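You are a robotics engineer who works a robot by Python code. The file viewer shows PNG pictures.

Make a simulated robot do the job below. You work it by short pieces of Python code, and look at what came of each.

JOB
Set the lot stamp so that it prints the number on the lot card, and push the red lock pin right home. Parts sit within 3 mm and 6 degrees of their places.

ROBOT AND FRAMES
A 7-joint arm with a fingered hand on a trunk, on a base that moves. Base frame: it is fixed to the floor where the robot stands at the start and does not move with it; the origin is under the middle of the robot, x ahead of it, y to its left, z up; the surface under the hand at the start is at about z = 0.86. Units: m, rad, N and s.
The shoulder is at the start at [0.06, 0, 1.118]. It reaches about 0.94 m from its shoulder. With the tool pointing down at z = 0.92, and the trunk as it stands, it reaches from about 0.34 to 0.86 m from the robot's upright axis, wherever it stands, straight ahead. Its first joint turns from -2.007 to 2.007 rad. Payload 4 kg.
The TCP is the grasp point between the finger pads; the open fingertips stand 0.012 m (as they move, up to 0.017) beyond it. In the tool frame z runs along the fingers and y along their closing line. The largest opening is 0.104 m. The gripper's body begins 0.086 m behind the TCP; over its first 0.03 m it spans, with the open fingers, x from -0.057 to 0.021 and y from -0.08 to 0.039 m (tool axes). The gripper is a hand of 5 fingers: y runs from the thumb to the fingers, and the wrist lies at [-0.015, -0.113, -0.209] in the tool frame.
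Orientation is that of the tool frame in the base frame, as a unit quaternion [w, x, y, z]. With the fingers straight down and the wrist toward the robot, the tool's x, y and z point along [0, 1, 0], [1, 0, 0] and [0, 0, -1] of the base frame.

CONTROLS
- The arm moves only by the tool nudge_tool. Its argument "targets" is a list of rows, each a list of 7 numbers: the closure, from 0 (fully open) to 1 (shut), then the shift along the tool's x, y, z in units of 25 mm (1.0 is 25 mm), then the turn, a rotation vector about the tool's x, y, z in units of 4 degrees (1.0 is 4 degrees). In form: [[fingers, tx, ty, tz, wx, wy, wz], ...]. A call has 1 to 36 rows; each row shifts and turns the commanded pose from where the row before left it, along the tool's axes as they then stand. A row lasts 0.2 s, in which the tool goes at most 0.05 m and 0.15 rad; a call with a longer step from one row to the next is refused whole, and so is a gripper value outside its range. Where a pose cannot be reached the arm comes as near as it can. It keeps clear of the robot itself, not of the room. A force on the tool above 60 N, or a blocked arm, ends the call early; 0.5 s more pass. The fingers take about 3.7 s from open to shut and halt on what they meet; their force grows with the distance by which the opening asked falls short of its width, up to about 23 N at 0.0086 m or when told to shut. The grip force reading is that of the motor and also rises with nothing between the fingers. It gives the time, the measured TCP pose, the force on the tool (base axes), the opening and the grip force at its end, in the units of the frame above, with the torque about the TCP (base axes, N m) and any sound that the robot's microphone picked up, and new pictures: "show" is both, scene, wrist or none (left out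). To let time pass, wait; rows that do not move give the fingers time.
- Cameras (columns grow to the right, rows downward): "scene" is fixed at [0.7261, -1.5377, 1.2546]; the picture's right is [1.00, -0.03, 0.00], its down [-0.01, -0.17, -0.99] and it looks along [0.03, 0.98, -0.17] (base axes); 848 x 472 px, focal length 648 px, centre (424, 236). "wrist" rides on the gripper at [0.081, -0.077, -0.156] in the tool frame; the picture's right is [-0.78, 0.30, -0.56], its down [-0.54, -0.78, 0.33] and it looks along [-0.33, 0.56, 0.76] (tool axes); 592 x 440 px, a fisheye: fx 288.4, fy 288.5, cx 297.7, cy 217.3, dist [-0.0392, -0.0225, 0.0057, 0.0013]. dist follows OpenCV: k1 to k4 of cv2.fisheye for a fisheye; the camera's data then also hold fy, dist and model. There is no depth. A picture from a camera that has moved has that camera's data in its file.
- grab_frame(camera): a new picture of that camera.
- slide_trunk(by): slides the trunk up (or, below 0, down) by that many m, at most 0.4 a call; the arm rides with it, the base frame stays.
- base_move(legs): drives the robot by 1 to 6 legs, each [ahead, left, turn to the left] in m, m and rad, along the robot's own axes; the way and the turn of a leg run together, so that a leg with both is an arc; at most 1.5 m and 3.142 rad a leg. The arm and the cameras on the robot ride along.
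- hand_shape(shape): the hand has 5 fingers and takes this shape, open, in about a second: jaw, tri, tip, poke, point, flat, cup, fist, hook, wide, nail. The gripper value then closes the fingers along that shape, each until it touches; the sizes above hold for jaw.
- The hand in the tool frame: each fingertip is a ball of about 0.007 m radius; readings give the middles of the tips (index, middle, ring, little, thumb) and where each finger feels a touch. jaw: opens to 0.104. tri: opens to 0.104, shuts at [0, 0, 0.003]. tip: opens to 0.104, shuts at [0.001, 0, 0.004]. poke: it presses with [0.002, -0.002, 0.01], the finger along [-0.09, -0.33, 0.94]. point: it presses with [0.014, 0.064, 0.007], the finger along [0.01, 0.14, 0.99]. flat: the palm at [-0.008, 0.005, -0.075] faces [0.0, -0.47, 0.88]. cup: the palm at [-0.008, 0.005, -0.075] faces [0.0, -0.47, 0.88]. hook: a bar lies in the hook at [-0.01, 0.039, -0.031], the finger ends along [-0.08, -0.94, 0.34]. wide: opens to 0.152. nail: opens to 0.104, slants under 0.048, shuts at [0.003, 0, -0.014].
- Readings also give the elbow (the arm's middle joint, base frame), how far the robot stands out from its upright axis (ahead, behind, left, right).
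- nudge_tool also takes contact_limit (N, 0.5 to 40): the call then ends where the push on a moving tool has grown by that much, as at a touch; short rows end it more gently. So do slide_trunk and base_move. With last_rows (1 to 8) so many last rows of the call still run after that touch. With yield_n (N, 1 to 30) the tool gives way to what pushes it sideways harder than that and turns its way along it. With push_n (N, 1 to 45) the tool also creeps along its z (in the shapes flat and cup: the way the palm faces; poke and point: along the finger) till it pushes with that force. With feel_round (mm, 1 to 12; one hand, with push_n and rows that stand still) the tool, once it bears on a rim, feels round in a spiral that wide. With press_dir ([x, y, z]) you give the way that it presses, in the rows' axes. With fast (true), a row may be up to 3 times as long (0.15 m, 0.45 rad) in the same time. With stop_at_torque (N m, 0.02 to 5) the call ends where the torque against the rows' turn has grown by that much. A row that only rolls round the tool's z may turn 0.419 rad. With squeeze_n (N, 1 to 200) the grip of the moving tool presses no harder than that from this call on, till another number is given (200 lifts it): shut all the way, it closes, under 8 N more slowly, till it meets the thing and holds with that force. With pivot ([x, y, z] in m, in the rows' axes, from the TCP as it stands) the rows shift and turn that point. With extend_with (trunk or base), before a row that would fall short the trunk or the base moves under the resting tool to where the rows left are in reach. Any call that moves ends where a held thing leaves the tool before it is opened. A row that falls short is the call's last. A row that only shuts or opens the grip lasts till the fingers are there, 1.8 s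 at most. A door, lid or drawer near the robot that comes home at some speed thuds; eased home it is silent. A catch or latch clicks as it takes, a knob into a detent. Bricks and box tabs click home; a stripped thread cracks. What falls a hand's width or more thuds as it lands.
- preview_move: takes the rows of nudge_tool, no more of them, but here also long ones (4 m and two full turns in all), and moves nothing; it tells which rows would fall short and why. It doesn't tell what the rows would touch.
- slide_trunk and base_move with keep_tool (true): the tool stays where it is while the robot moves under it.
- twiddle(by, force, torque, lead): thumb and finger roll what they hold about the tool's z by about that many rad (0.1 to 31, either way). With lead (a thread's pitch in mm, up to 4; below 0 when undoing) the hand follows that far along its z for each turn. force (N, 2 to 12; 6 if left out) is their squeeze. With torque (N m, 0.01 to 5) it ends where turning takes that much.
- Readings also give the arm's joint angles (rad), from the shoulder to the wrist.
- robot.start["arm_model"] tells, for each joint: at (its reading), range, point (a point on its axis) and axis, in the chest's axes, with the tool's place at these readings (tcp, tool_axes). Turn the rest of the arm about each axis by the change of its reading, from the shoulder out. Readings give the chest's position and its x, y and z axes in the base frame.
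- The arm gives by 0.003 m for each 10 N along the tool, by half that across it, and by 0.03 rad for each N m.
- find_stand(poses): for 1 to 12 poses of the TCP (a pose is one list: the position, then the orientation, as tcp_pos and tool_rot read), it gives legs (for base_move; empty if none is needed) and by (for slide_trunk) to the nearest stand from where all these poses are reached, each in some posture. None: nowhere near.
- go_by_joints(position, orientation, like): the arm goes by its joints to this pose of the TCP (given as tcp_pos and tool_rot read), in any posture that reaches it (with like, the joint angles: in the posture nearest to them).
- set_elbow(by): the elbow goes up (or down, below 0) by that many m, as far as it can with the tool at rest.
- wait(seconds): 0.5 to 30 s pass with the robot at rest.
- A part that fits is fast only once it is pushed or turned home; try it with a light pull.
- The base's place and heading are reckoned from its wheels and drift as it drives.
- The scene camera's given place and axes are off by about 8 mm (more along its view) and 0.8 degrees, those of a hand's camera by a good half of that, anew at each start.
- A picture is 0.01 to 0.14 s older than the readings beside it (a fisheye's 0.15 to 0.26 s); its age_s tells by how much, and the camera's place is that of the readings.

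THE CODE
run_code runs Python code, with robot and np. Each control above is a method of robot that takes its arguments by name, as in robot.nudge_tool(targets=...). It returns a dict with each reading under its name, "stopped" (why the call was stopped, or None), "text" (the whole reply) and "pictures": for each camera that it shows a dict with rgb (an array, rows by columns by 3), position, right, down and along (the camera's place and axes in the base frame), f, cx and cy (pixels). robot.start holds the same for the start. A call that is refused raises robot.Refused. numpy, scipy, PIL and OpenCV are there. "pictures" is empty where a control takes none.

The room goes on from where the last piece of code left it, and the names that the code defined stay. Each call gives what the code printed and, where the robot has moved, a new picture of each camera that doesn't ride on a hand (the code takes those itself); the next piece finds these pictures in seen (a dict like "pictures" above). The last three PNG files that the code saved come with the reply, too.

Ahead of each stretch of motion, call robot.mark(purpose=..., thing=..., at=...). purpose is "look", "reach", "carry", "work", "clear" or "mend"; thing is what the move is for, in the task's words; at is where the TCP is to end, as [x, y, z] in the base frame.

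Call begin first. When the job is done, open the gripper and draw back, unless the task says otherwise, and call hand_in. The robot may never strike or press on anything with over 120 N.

Request:
begin()

```text
The code runs in /workdir/runs/start0.
t: 0.0
tcp_pos: [0.4756, -0.0586, 1.1303]
tool_rot: [0.0, 0.707, 0.707, 0.0]
ft_force: [0.5, -0.7, 0.4]
wrist_torque: [0.01, -0.01, -0.01]
opening: 0.1035
grasp_force: 0.0
shape: jaw
fingertips: [[0.0063, 0.0576, 0.0028], [-0.0112, 0.0584, 0.0037], [-0.0277, 0.0594, 0.0009], [-0.0432, 0.0573, -0.0189], [0.0002, -0.0591, 0.0019]]
joint angles: [0.073, -0.042, -0.162, 1.986, 0.25, 0.579, -0.403]
elbow: [0.0443, 0.0025, 1.4713]
trunk travel left (down, up): [-0.698, 0.292]
robot x, y, heading: [0.0017, -0.0001, -0.004]
stands out: [0.553, 0.276, 0.276, 0.276]
chest position: [0.0005, 0.0013, 1.118]
chest axes: [[1.0, 0.0, -0.0007], [0.0, 1.0, -0.0005], [0.0007, 0.0005, 1.0]]
at 0 s; pictures: scene
```

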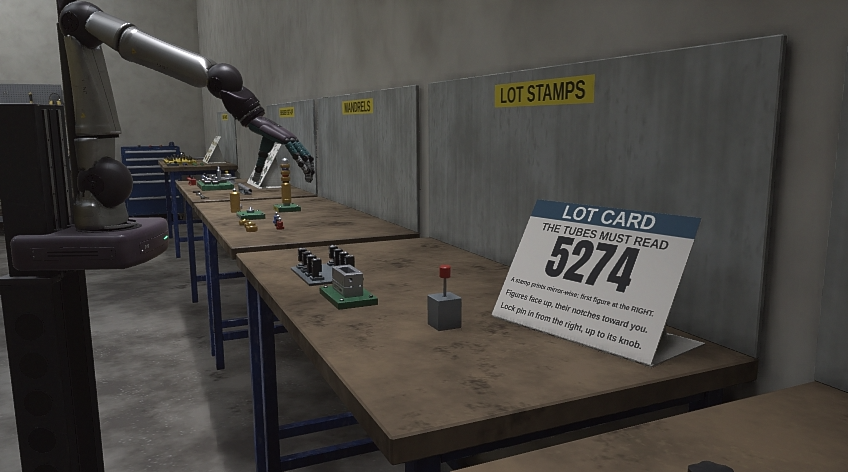

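```python
from PIL import Image
import cv2
print(robot.start.keys())
print(robot.start['arm_model'])
s=robot.grab_frame(camera='scene'); w=robot.grab_frame(camera='wrist')
print(s.keys())
S=s['pictures']['scene']; W=w['pictures']['wrist']
print({k:v for k,v in S.items() if k!='rgb'});print({k:v for k,v in W.items() if k!='rgb'})
Image.fromarray(S['rgb']).crop((270,220,490,350)).resize((1320,780),Image.LANCZOS).save('a.png')
Image.fromarray(W['rgb']).resize((1184,880),Image.LANCZOS).save('b.png')
Image.fromarray(S['rgb']).crop((480,190,720,380)).resize((1200,950),Image.LANCZOS).save('c.png')
```

```text
dict_keys(['stopped', 'text', 't', 'tcp_pos', 'tool_rot', 'ft_force', 'wrist_torque', 'opening', 'grasp_force', 'shape', 'fingertips', 'joint angles', 'elbow', 'trunk travel left (down, up)', 'robot x, y, heading', 'stands out', 'chest position', 'chest axes', 'pictures', 'arm_model'])
{'at': [0.074, -0.04224, -0.16162, 1.98601, 0.24888, 0.5798, -0.403], 'range': [[-1.95477, 1.95477], [-0.31416, 2.70526], [-2.56563, 2.56563], [0.03491, 2.6529], [-2.86234, 2.86234], [-2.00713, 2.00713], [-3.00197, 3.00197]], 'point': [[0.0593, -0.0005, -0.0998], [0.0592, -0.0005, 0.0002], [0.0547, -0.0003, 0.1051], [0.0442, 0.0004, 0.3498], [0.1457, -0.0236, 0.309], [0.3614, -0.0747, 0.2223], [0.4035, -0.0747, 0.1664]], 'axis': [[0.0007, 0.0005, -1.0], [0.0739, 0.9973, 0.0005], [-0.0428, 0.0026, 0.9991], [0.2333, 0.9724, 0.0074], [0.9062, -0.2147, -0.3644], [0.313, 0.9198, 0.2366], [0.6023, 0.0004, -0.7982]], 'slides': [False, False, False, False, False, False, False], 'tcp': [0.475, -0.0596, 0.0132], 'tool_axes': [[0.0, 1.0, 0.0004], [1.0, 0.0, 0.0007], [0.0007, 0.0004, -1.0]]}
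dict_keys(['stopped', 'text', 'taken', 'pictures'])
{'position': array([ 0.7261, -1.5377,  1.2546]), 'right': array([ 0.9994, -0.0339,  0.    ]), 'down': array([-0.0058, -0.1702, -0.9854]), 'along': array([ 0.0334,  0.9848, -0.1703]), 'f': 648.4, 'cx': 424.0, 'cy': 236.0, 'age_s': 0.076}
{'position': array([0.4   , 0.0236, 1.2859]), 'right': array([ 0.2982, -0.776 ,  0.5559]), 'down': array([-0.7766, -0.5358, -0.3315]), 'along': array([ 0.5551, -0.3328, -0.7623]), 'f': 288.4, 'cx': 297.7, 'cy': 217.3, 'fy': 288.5, 'dist': array([-0.0392, -0.0225,  0.0057,  0.0013]), 'model': 'fisheye', 'age_s': 0.176}
at 0 s; pictures: a.png, b.png, c.png
```

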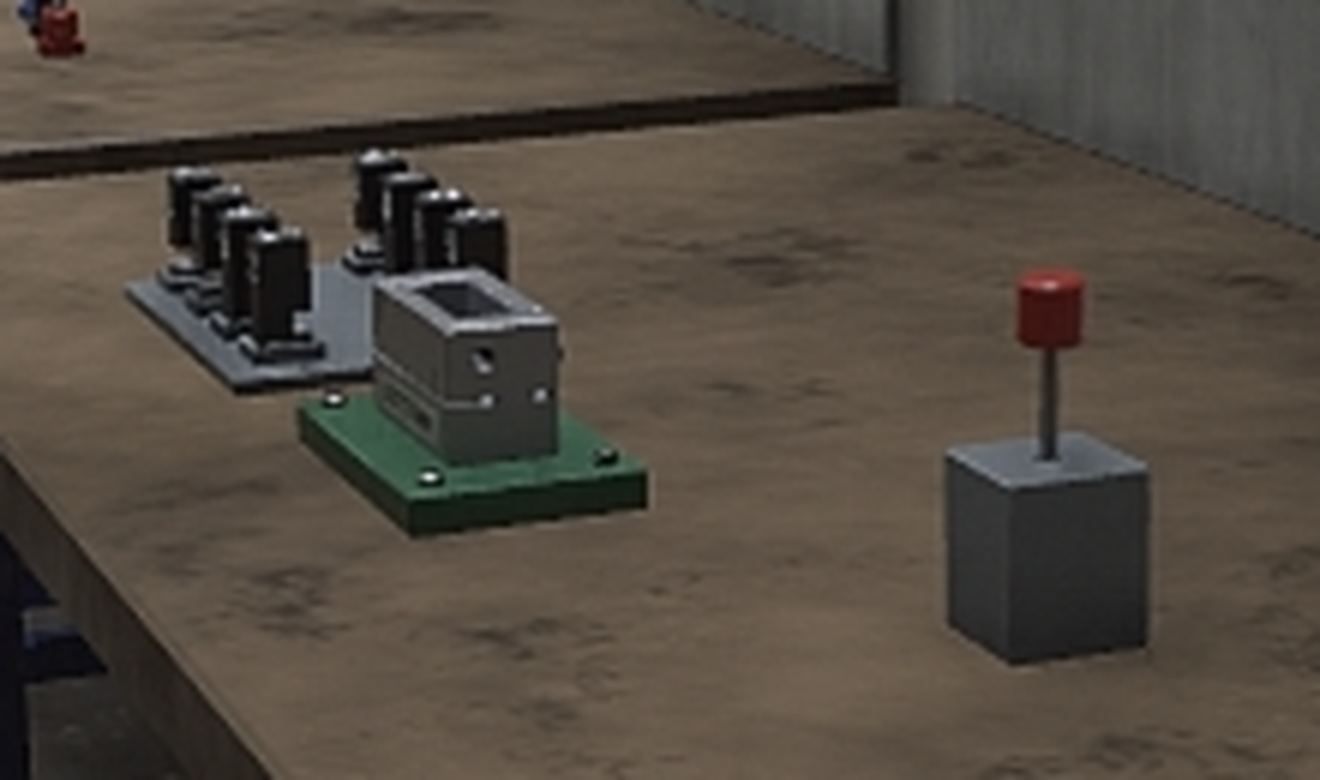

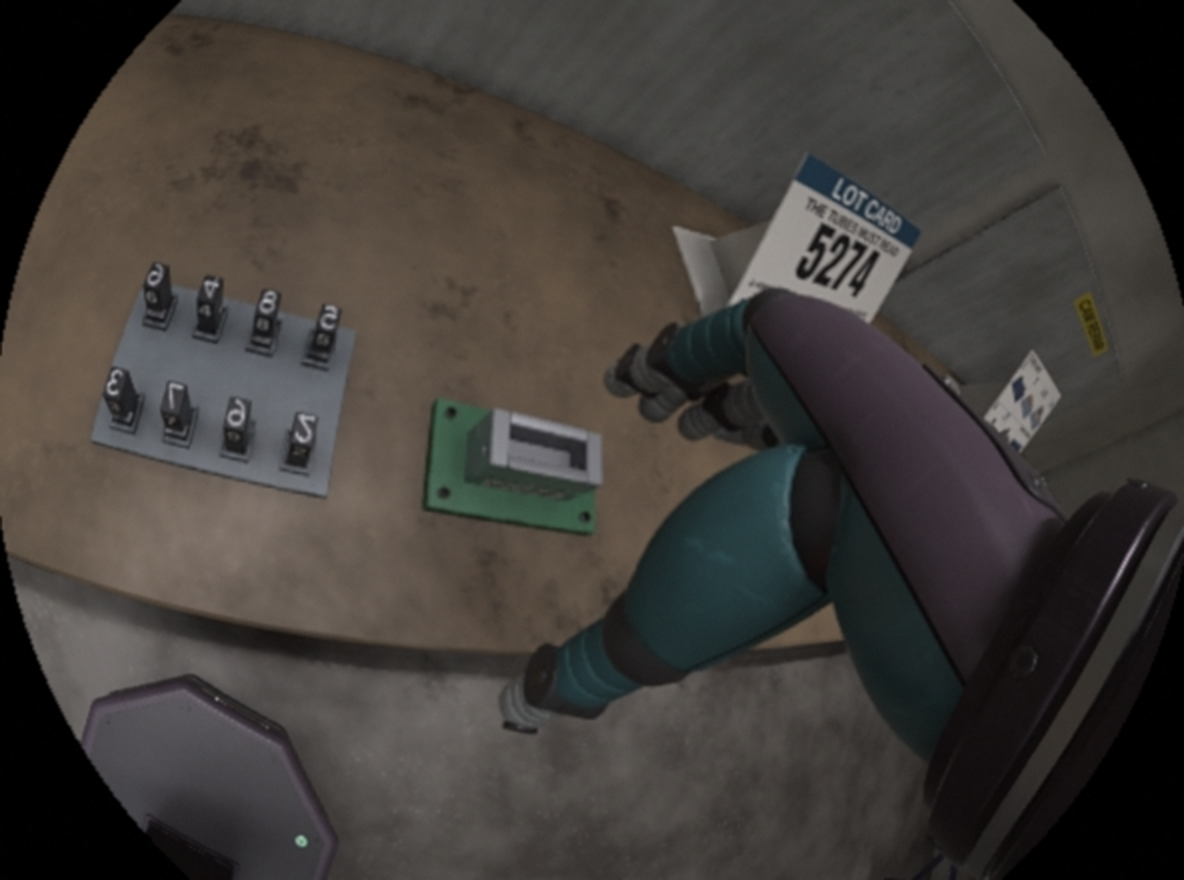

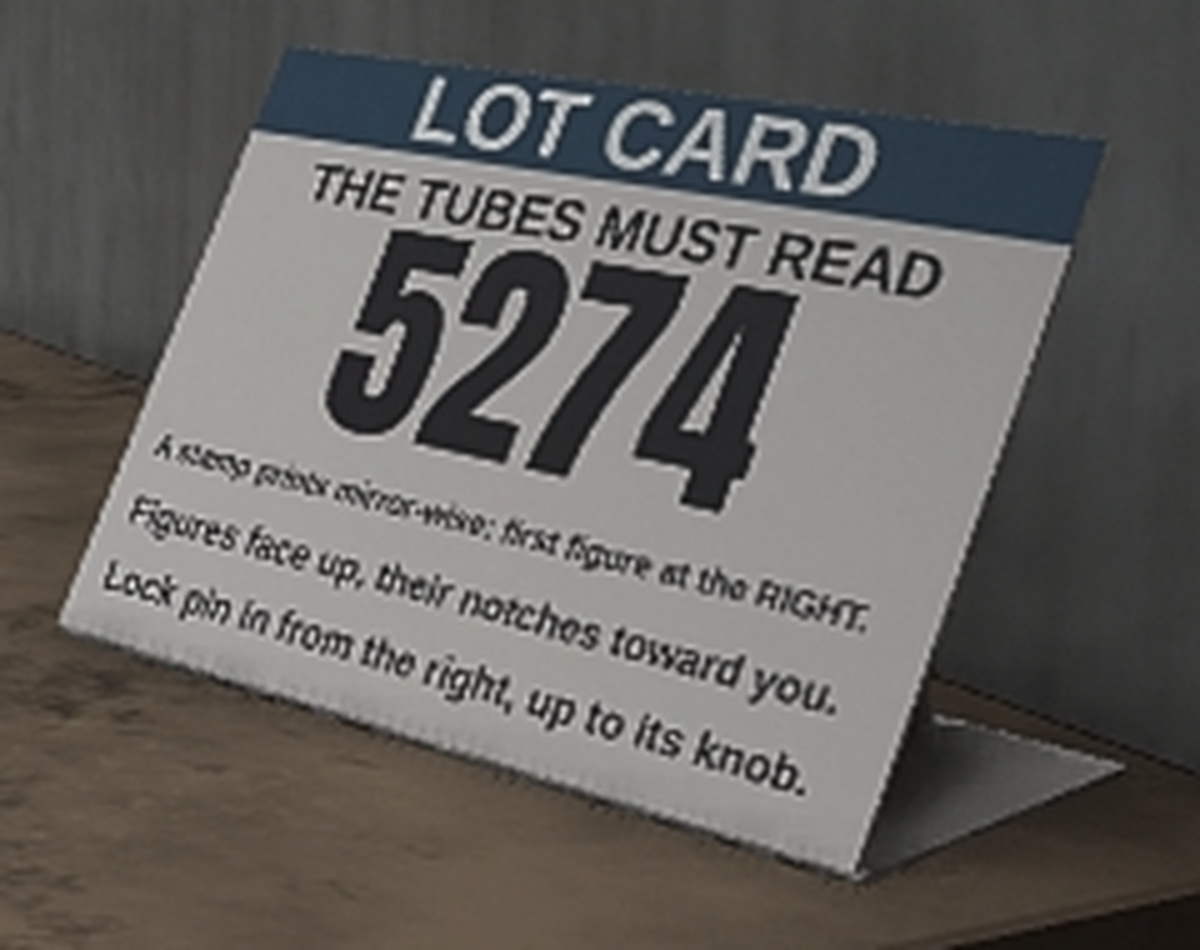

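```python
from scipy.spatial.transform import Rotation as Rot
def grab(cam,n=8):
    ims=[];P=None
    for i in range(n):
        P=robot.grab_frame(camera=cam)['pictures'][cam]; ims.append(P['rgb'].astype(np.float32))
    P=dict(P); P['std']=np.std(ims,0).mean(); P['rgb']=np.mean(ims,0); return P
def ray(P,u,v):
    if P.get('model')=='fisheye':
        x=(u-P['cx'])/P['f']; y=(v-P['cy'])/P['fy']; td=np.hypot(x,y); th=td; k=P['dist']
        for i in range(20):
            f=th*(1+k[0]*th**2+k[1]*th**4+k[2]*th**6+k[3]*th**8)-td
            th-=f/(1+3*k[0]*th**2+5*k[1]*th**4+7*k[2]*th**6+9*k[3]*th**8)
        d=np.array([np.sin(th)*x/max(td,1e-12),np.sin(th)*y/max(td,1e-12),np.cos(th)])
    else:
        d=np.array([(u-P['cx'])/P['f'],(v-P['cy'])/P['f'],1]); d/=np.linalg.norm(d)
    return d[0]*P['right']+d[1]*P['down']+d[2]*P['along']
def proj(P,X):
    X=np.asarray(X,float); D=X-P['position']; x=D@P['right'];y=D@P['down'];z=D@P['along']
    if P.get('model')=='fisheye':
        r=np.hypot(x,y); th=np.arctan2(r,z); k=P['dist']; td=th*(1+k[0]*th**2+k[1]*th**4+k[2]*th**6+k[3]*th**8)
        return np.stack([P['cx']+P['f']*td*x/r,P['cy']+P['fy']*td*y/r],-1)
    return np.stack([P['cx']+P['f']*x/z,P['cy']+P['f']*y/z],-1)
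def onz(P,u,v,z):
    d=ray(P,u,v); return P['position']+d*(z-P['position'][2])/d[2]
def tri(obs):
    A=np.zeros((3,3));b=np.zeros(3)
    for P,u,v in obs:
        d=ray(P,u,v);M=np.eye(3)-np.outer(d,d);A+=M;b+=M@P['position']
    X=np.linalg.solve(A,b); return X,[np.round(proj(P,X)-[u,v],1) for P,u,v in obs]
def crop(P,box,sc,name,gain=1.0,gam=1.0,pts=None,grid=True):
    x0,y0,x1,y1=box
    im=np.clip(P['rgb'].astype(np.float32)[y0:y1,x0:x1]/255*gain,0,1)**gam*255
    im=cv2.resize(im,None,fx=sc,fy=sc,interpolation=cv2.INTER_CUBIC); im=np.ascontiguousarray(np.clip(im,0,255).astype(np.uint8))
    if grid:
        st=10 if sc>=5 else 20 if sc>=3 else 50
        for x in range((x0//st+1)*st,x1,st):
            X=int((x-x0+.5)*sc); cv2.line(im,(X,0),(X,8),(255,255,0),1); cv2.putText(im,str(x),(X-12,20),0,0.4,(255,255,0),1)
        for y in range((y0//st+1)*st,y1,st):
            Y=int((y-y0+.5)*sc); cv2.line(im,(0,Y),(8,Y),(255,255,0),1); cv2.putText(im,str(y),(10,Y+4),0,0.4,(255,255,0),1)
    if pts is not None:
        for p in proj(P,np.array(pts)):
            cv2.circle(im,(int((p[0]-x0+.5)*sc),int((p[1]-y0+.5)*sc)),2,(255,0,255),-1)
    Image.fromarray(im).save(name)
S0=grab('scene',16);W0=grab('wrist',16);print(S0['std'],W0['std'])
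crop(W0,(35,120,190,255),8,'a.png',1.5)
crop(W0,(200,185,320,275),10,'b.png',1.5)
crop(S0,(285,235,385,315),12,'c.png',1.5,0.8)
```

```text
0.7285744 2.9933758
at 0 s; pictures: a.png, b.png, c.png
```

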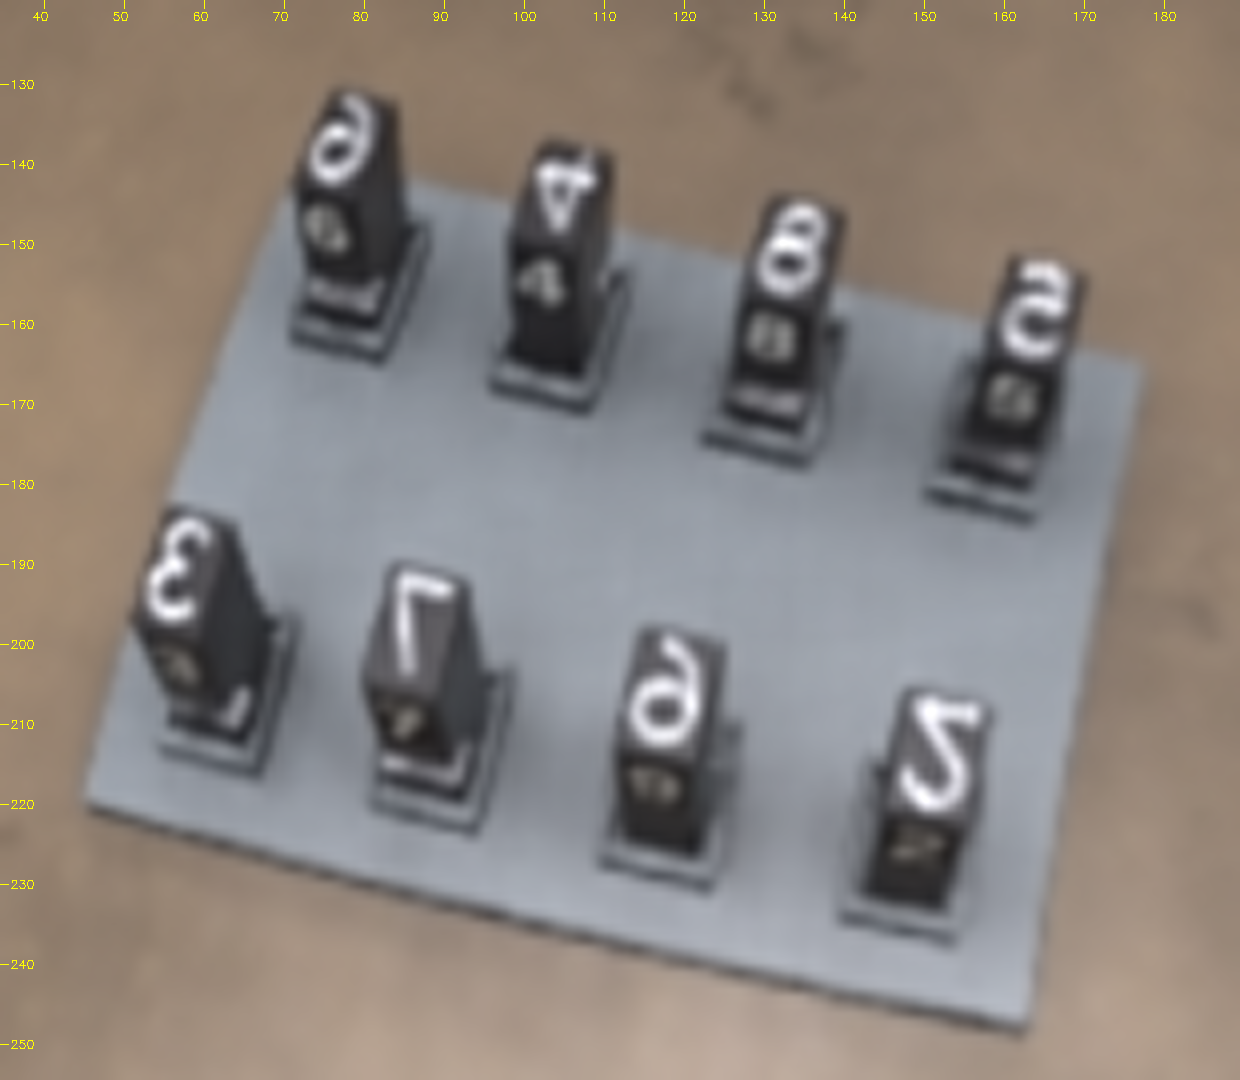

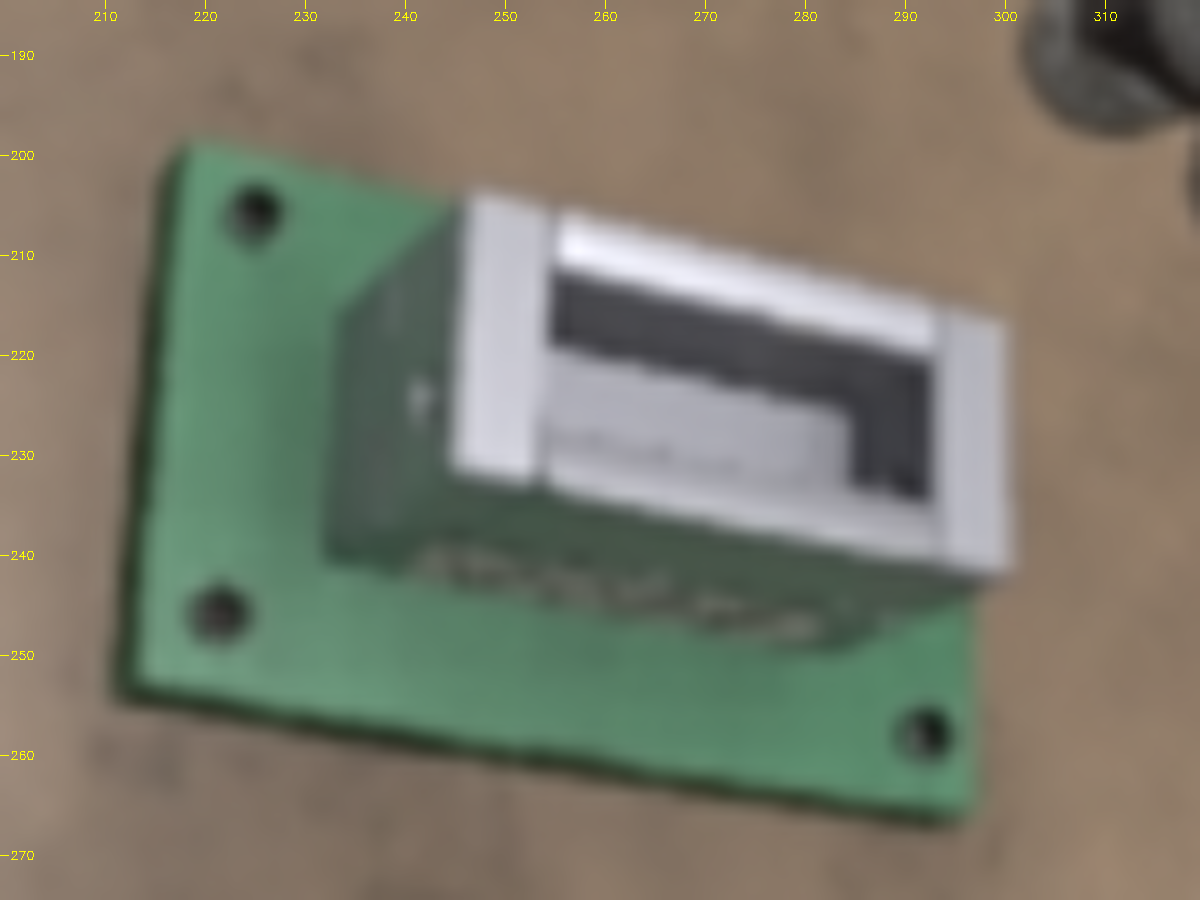

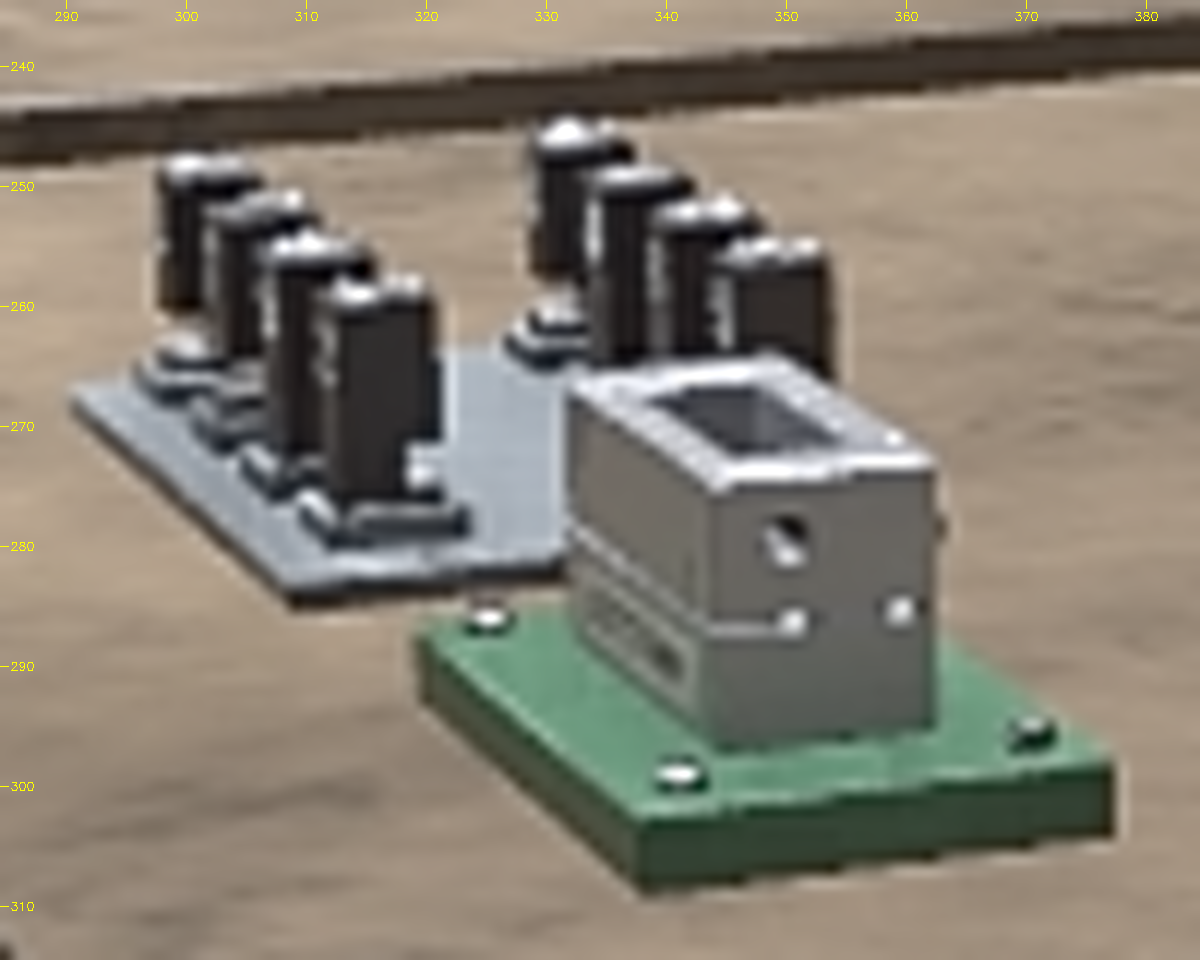

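```python
np.set_printoptions(precision=4,suppress=True,linewidth=150)
pairs={'hFL':((244.5,231.5),(331.5,266.3)),'hBL':((246.5,203.3),(349.5,264.2)),'hBR':((300,216.5),(362.5,272.3)),'hFR':((301,241.7),(343.8,275)),
'sFL':((221.5,245.7),(325,286)),'sFR':((292,257.8),(341,299.3)),'gFL':((213,252.7),(319.3,287.5)),'gFR':((297,265.5),(338,302.7)),
'rFL':((45.2,219.3),(290.3,267.3)),'rFR':((162.8,247),(308.5,283.5)),
't2':((151.7,213.7),(316,258.6)),'t9':((118,205.7),(311,255.3)),'t7':((86.7,197.7),(306.3,251.8)),'t3':((57.5,190.7),(301.8,248.5)),
't5':((164.3,158.3),(349,255.5)),'t8':((133.5,150.5),(343.3,252)),'t4':((105,143.5),(338,249)),'t6':((77.5,136.8),(333,245.8))}
X0={}
for k,(a,b) in pairs.items():
    X,e=tri([(W0,*a),(S0,*b)]);X0[k]=X;print(k,X,e)
crop(S0,(415,255,475,335),12,'c.png',1.5,0.8)
for p in [(438.3,330),(461,327.3),(428,323.5)]: print(onz(S0,*p,0.86))
for p in [(237,253),(389,437),(757,359)]: print(onz(S0,*p,0.86))
```

```text
hFL [ 0.5715 -0.0628  0.9345] [array([-2.7,  7.3]), array([ 4.2, -2.1])]
hBL [ 0.6109 -0.0463  0.9363] [array([-2.8,  6.7]), array([ 3.8, -2.4])]
hBR [ 0.646  -0.1317  0.9364] [array([-2.6,  5.9]), array([ 3.8, -2.6])]
hFR [ 0.6077 -0.1495  0.9346] [array([-2.7,  6.8]), array([ 4.5, -2.5])]
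sFL [ 0.5551 -0.0525  0.8847] [array([-2.4,  7.2]), array([ 4.6, -1.9])]
sFR [ 0.6026 -0.169   0.8845] [array([-2.2,  6.2]), array([ 4.7, -2.2])]
gFL [ 0.5407 -0.0467  0.8792] [array([-2.3,  7. ]), array([ 4.5, -1.7])]
gFR [ 0.5973 -0.1847  0.8809] [array([-2. ,  5.9]), array([ 4.6, -2.1])]
rFL [0.4318 0.2071 0.8712] [array([-2.5,  8.2]), array([ 4.5, -1.1])]
rFR [0.507  0.0228 0.872 ] [array([-2.6,  8.3]), array([ 5. , -1.7])]
t2 [0.5211 0.0579 0.9276] [array([-3. ,  8.6]), array([ 4.4, -1.9])]
t9 [0.503  0.1024 0.9271] [array([-3.1,  9. ]), array([ 4.4, -1.8])]
t7 [0.4852 0.146  0.9276] [array([-3.2,  9.3]), array([ 4.5, -1.7])]
t3 [0.4667 0.19   0.9278] [array([-3.1,  9. ]), array([ 4.3, -1.6])]
t5 [0.5991 0.0891 0.9301] [array([-3.1,  7.2]), array([ 3.6, -2.4])]
t8 [0.5808 0.1332 0.9304] [array([-3.1,  7.3]), array([ 3.5, -2.3])]
t4 [0.5632 0.1758 0.9302] [array([-3.1,  7.5]), array([ 3.6, -2.2])]
t6 [0.5453 0.2203 0.9305] [array([-3. ,  7.4]), array([ 3.5, -2.1])]
[ 0.7949 -0.3288  0.86  ]
[ 0.8405 -0.3134  0.86  ]
[ 0.7766 -0.2865  0.86  ]
[0.2131 0.4543 0.86  ]
[ 0.7076 -0.7632  0.86  ]
[ 1.3287 -0.5048  0.86  ]
at 0 s; pictures: c.png
```

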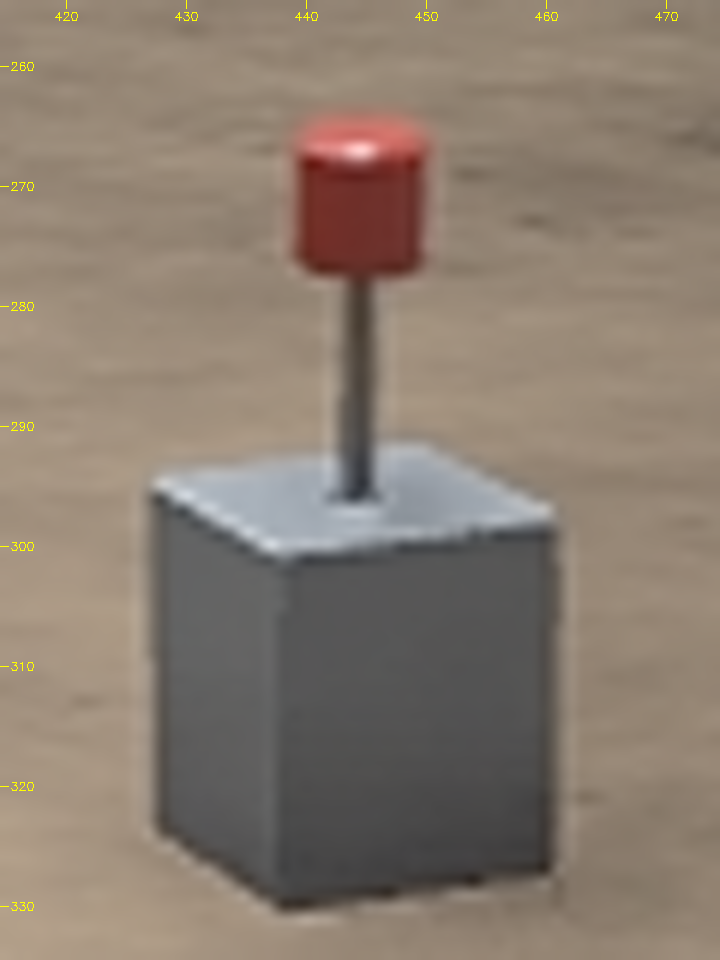

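```python
def q2R(q): return Rot.from_quat([q[1],q[2],q[3],q[0]]).as_matrix()
def R2q(R):
    q=Rot.from_matrix(R).as_quat(); return [q[3],q[0],q[1],q[2]]
Rdown=np.array([[0,1,0],[1,0,0],[0,0,-1.]]).T
def Rz(d): return Rot.from_euler('z',d,degrees=True).as_matrix()
def Ryaw(d): return Rz(d)@Rdown
def rows_from(poses,p0,R0):
    rows=[];p=np.array(p0,float);R=R0
    for g,p1,R1 in poses:
        t=R.T@(np.array(p1)-p)/0.025; w=np.degrees(Rot.from_matrix(R.T@R1).as_rotvec())/4
        rows.append([float(g),*map(float,t),*map(float,w)]);p=np.array(p1,float);R=R1
    return rows
st=robot.start; p0=np.array(st['tcp_pos']);R0=q2R(st['tool_rot'])
print(st['tcp_pos'],st['tool_rot'],repr(W0['position'].tolist()),W0['right'].tolist())
for k in ['t2','t4']:
  for sg in (1,-1):
    p=X0[k]+[0.01,0,-0.01]
    poses=[(0,p+[0,0,0.08],Ryaw(22))]+[(0,p+[0,0,0.08],Ryaw(22+sg*a)) for a in range(15,181,15)]+[(0,p,Ryaw(202))]
    r=robot.preview_move(targets=rows_from(poses,p0,R0));print(k,sg,r)
```

```text
[0.4756, -0.0586, 1.1303] [0.0, 0.707, 0.707, 0.0] [0.4, 0.0236, 1.2859] [0.2982, -0.776, 0.5559]
t2 1 {'stopped': None, 'text': 'every row is in reach\nfingertips at the last pose, as now bent (base frame): [[0.48, 0.03, 0.915], [0.472, 0.045, 0.914], [0.466, 0.061, 0.918], [0.462, 0.076, 0.937], [0.586, 0.079, 0.916]]', 'every row is in reach': '', 'fingertips at the last pose, as now bent (base frame)': [[0.48, 0.03, 0.915], [0.472, 0.045, 0.914], [0.466, 0.061, 0.918], [0.462, 0.076, 0.937], [0.586, 0.079, 0.916]], 'pictures': {}}
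t2 -1 {'stopped': None, 'text': 'every row is in reach\nfingertips at the last pose, as now bent (base frame): [[0.48, 0.03, 0.915], [0.472, 0.045, 0.914], [0.466, 0.061, 0.918], [0.462, 0.076, 0.937], [0.586, 0.079, 0.916]]', 'every row is in reach': '', 'fingertips at the last pose, as now bent (base frame)': [[0.48, 0.03, 0.915], [0.472, 0.045, 0.914], [0.466, 0.061, 0.918], [0.462, 0.076, 0.937], [0.586, 0.079, 0.916]], 'pictures': {}}
t4 1 {'stopped': None, 'text': 'would fall short: row 13 (row 13: joint 6 at its end (1 is at the shoulder); short by 0.001 m and 0.227 rad; another posture of the arm reaches the last pose; with extend_with the robot looks for a place from which the rows are in reach)\nfingertips at the last pose, as now bent (base frame): [[0.522, 0.148, 0.918], [0.515, 0.163, 0.917], [0.508, 0.179, 0.921], [0.504, 0.194, 0.94], [0.628, 0.197, 0.919]]', 'would fall short': 'row 13 (row 13: joint 6 at its end (1 is at the shoulder); short by 0.001 m and 0.227 rad; another posture of the arm reaches the last pose; with extend_with the robot looks for a place from which the rows are in reach)', 'fingertips at the last pose, as now bent (base frame)': [[0.522, 0.148, 0.918], [0.515, 0.163, 0.917], [0.508, 0.179, 0.921], [0.504, 0.194, 0.94], [0.628, 0.197, 0.919]], 'pictures': {}}
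t4 -1 {'stopped': None, 'text': 'every row is in reach\nfingertips at the last pose, as now bent (base frame): [[0.522, 0.148, 0.918], [0.515, 0.163, 0.917], [0.508, 0.179, 0.921], [0.504, 0.194, 0.94], [0.628, 0.197, 0.919]]', 'every row is in reach': '', 'fingertips at the last pose, as now bent (base frame)': [[0.522, 0.148, 0.918], [0.515, 0.163, 0.917], [0.508, 0.179, 0.921], [0.504, 0.194, 0.94], [0.628, 0.197, 0.919]], 'pictures': {}}
at 0 s; pictures: scene
```

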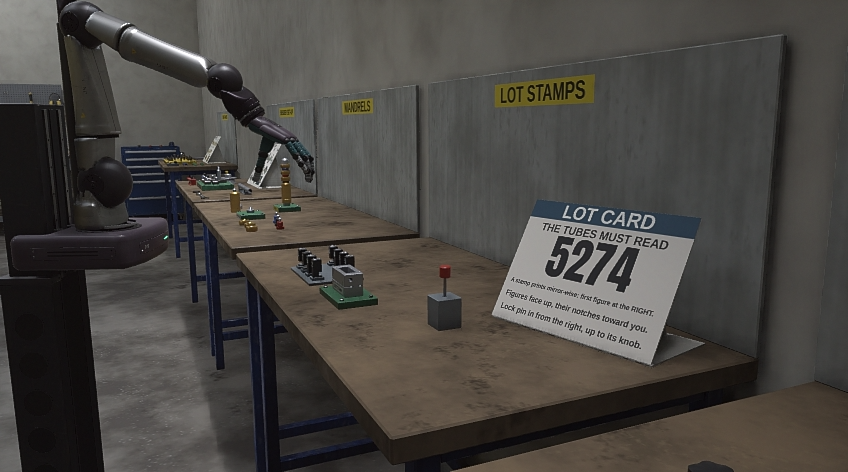

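```python
from scipy.spatial.transform import Slerp
from scipy.interpolate import PchipInterpolator
class St: pass
C=St(); C.p=p0.copy(); C.R=Rdown.copy(); C.g=0.0; C.last=st
LOG=[]
def show(r,keys=('t','stopped','tcp_pos','tool_rot','ft_force','wrist_torque','opening','grasp_force','joint angles')):
    print({k:r.get(k) for k in keys})
def path(wps,n=None,v=0.12,w=0.5,ease=True):
    # wps: list of (g,p,R); smooth path from the commanded pose
    G=[C.g]+[a[0] for a in wps];Pp=[C.p]+[np.array(a[1],float) for a in wps];Rr=[C.R]+[a[2] for a in wps]
    T=[0]
    for i in range(1,len(G)):
        T.append(T[-1]+max(np.linalg.norm(Pp[i]-Pp[i-1])/v,np.linalg.norm(Rot.from_matrix(Rr[i-1].T@Rr[i]).as_rotvec())/w,1e-3))
    T=np.array(T)
    if n is None: n=max(2,int(np.ceil(T[-1]/0.2))+(2 if ease else 0))
    vel=np.ones(n)
    if ease and n>=5: vel[0]=vel[-1]=0.35; vel[1]=vel[-2]=0.75
    s=np.minimum(np.cumsum(vel)/vel.sum(),1)*T[-1]
    pi=PchipInterpolator(T,np.array(Pp)); sl=Slerp(T,Rot.from_matrix(np.array(Rr)))
    return [(float(np.interp(t,T,G)),pi(t),sl(t).as_matrix()) for t in s]
def go(wps,n=None,v=0.12,w=0.5,ease=True,quiet=False,**kw):
    poses=path(wps,n,v,w,ease)
    for i in range(0,len(poses),36):
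        ch=poses[i:i+36]
        r=robot.nudge_tool(targets=rows_from(ch,C.p,C.R),**kw)
        C.g,C.p,C.R=ch[-1]; C.last=r; LOG.append(r)
        if r['stopped']:
            C.p=np.array(r['tcp_pos']);C.R=q2R(r['tool_rot']);break
    if not quiet:
        show(r); print('err mm',(np.array(r['tcp_pos'])-C.p)*1e3,'deg',np.degrees(Rot.from_matrix(q2R(r['tool_rot'])@C.R.T).as_rotvec()))
    return r
VIEWS=[dict(W=W0,S=S0,r=st)]
def snap(n=16):
    v=dict(W=grab('wrist',n),S=grab('scene',6),r=C.last);VIEWS.append(v);print('view',len(VIEWS)-1);return v['W'],v['S']
robot.mark(purpose='reach',thing='figure 5',at=[0.61,0.09,0.92])
r=robot.hand_shape(shape='tip');print(r['text'])
r=go([(0.3,[0.565,0.0,1.02],Ryaw(15))]);print(r['text'])
W1,S1=snap();crop(W1,(0,0,592,440),2,'a.png',1.4)
```

```text
t: 0.9
tcp_pos: [0.4752, -0.059, 1.1299]
tool_rot: [0.0, 0.707, 0.707, -0.001]
ft_force: [0.0, 0.1, -0.1]
wrist_torque: [-0.03, 0.01, 0.02]
opening: 0.1033
grasp_force: 0.1
shape: tip
fingertips: [[0.0012, 0.0577, 0.0033], [-0.0092, -0.0028, -0.0433], [-0.0245, -0.0077, -0.0497], [-0.037, -0.0079, -0.0563], [0.0002, -0.0591, 0.0019]]
joint angles: [0.075, -0.042, -0.162, 1.986, 0.25, 0.579, -0.403]
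elbow: [0.0443, 0.0025, 1.4713]
trunk travel left (down, up): [-0.698, 0.292]
robot x, y, heading: [0.0017, -0.0001, -0.004]
stands out: [0.543, 0.276, 0.276, 0.276]
chest position: [0.0005, 0.0013, 1.118]
chest axes: [[1.0, 0.0, -0.0007], [0.0, 1.0, -0.0005], [0.0007, 0.0005, 1.0]]
{'t': 4.2, 'stopped': None, 'tcp_pos': [0.5644, -0.0019, 1.0217], 'tool_rot': [-0.001, 0.609, 0.793, -0.003], 'ft_force': [0.2, -0.1, 0.5], 'wrist_torque': [-0.01, -0.02, 0.0], 'opening': 0.0733, 'grasp_force': 0.1, 'joint angles': [0.134, 0.361, 0.028, 1.866, 0.614, 0.368, -0.89]}
err mm [-0.6 -1.9  1.7] deg [-0.203   0.3002 -0.0463]
t: 4.2
tcp_pos: [0.5644, -0.0019, 1.0217]
tool_rot: [-0.001, 0.609, 0.793, -0.003]
ft_force: [0.2, -0.1, 0.5]
wrist_torque: [-0.01, -0.02, 0.0]
opening: 0.0733
grasp_force: 0.1
shape: tip
fingertips: [[0.0002, 0.0439, 0.0039], [-0.009, -0.0043, -0.0463], [-0.0253, -0.008, -0.055], [-0.0355, -0.0087, -0.0621], [-0.0005, -0.0439, 0.0032]]
joint angles: [0.134, 0.361, 0.028, 1.866, 0.614, 0.368, -0.89]
elbow: [0.1828, -0.0178, 1.4485]
joints allow a turn about the tool's z of: [3.491, -2.967]
trunk travel left (down, up): [-0.698, 0.292]
robot x, y, heading: [0.0017, -0.0001, -0.004]
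stands out: [0.621, 0.276, 0.276, 0.276]
chest position: [0.0009, 0.0002, 1.1191]
chest axes: [[1.0, 0.0, -0.0013], [0.0, 1.0, -0.0005], [0.0013, 0.0005, 1.0]]
view 1
at 4 s; pictures: scene, a.png
```

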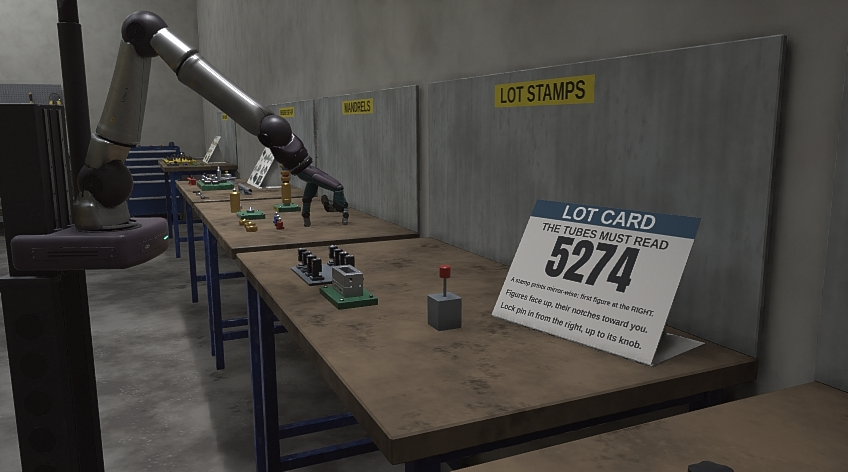

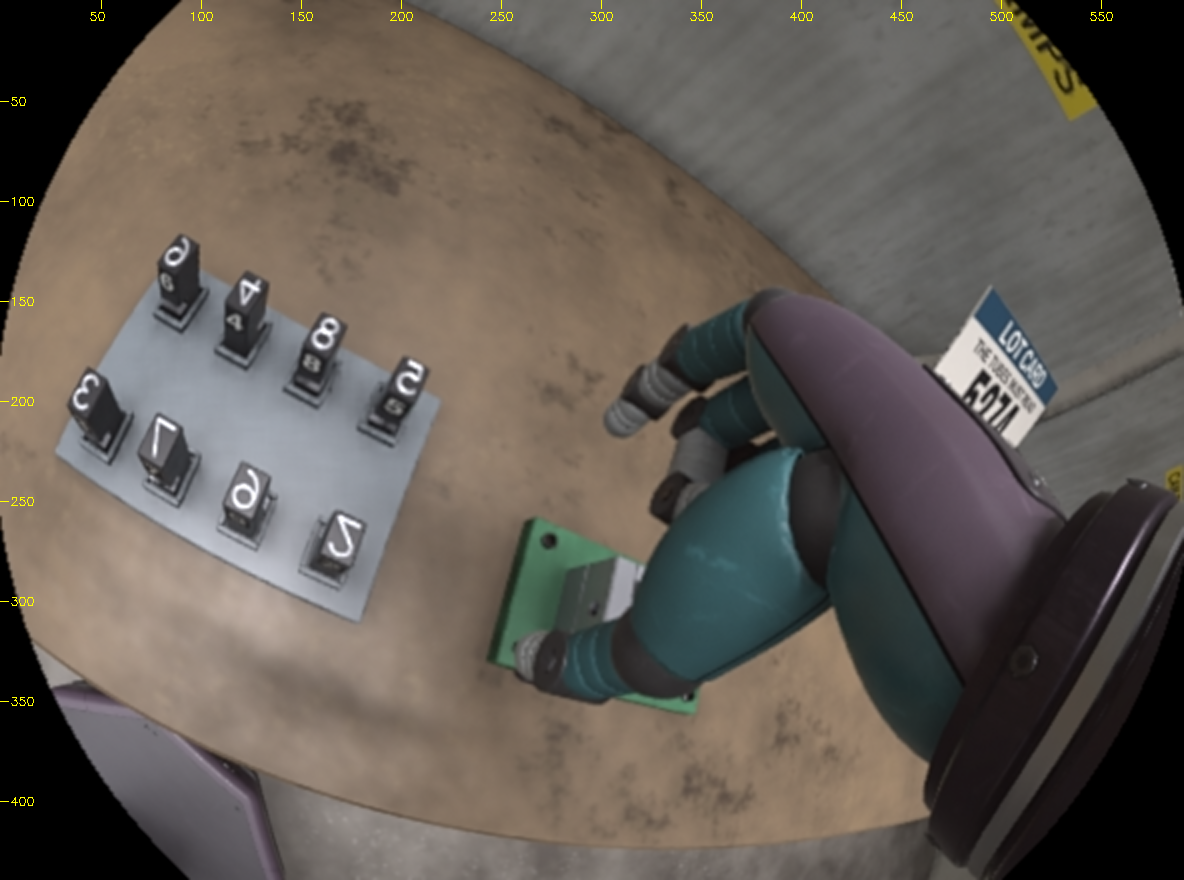

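```python
crop(W1,(20,110,230,320),6,'a.png',1.5)
crop(W1,(235,250,360,365),8,'b.png',1.5)
def tips(r): return np.array(r['tcp_pos'])+np.array(r['fingertips'])@q2R(r['tool_rot']).T
crop(S1,(285,165,365,235),12,'c.png',1.6,0.8,pts=tips(C.last))
print({k:v for k,v in W1.items() if k!='rgb'})
```

```text
{'position': array([0.47  , 0.0594, 1.1772]), 'right': array([ 0.4891, -0.6706,  0.5576]), 'down': array([-0.6135, -0.719 , -0.3264]), 'along': array([ 0.6199, -0.1825, -0.7632]), 'f': 288.4, 'cx': 297.7, 'cy': 217.3, 'fy': 288.5, 'dist': array([-0.0392, -0.0225,  0.0057,  0.0013]), 'model': 'fisheye', 'age_s': 0.171, 'std': np.float32(3.2536414)}
at 4 s; pictures: a.png, b.png, c.png
```

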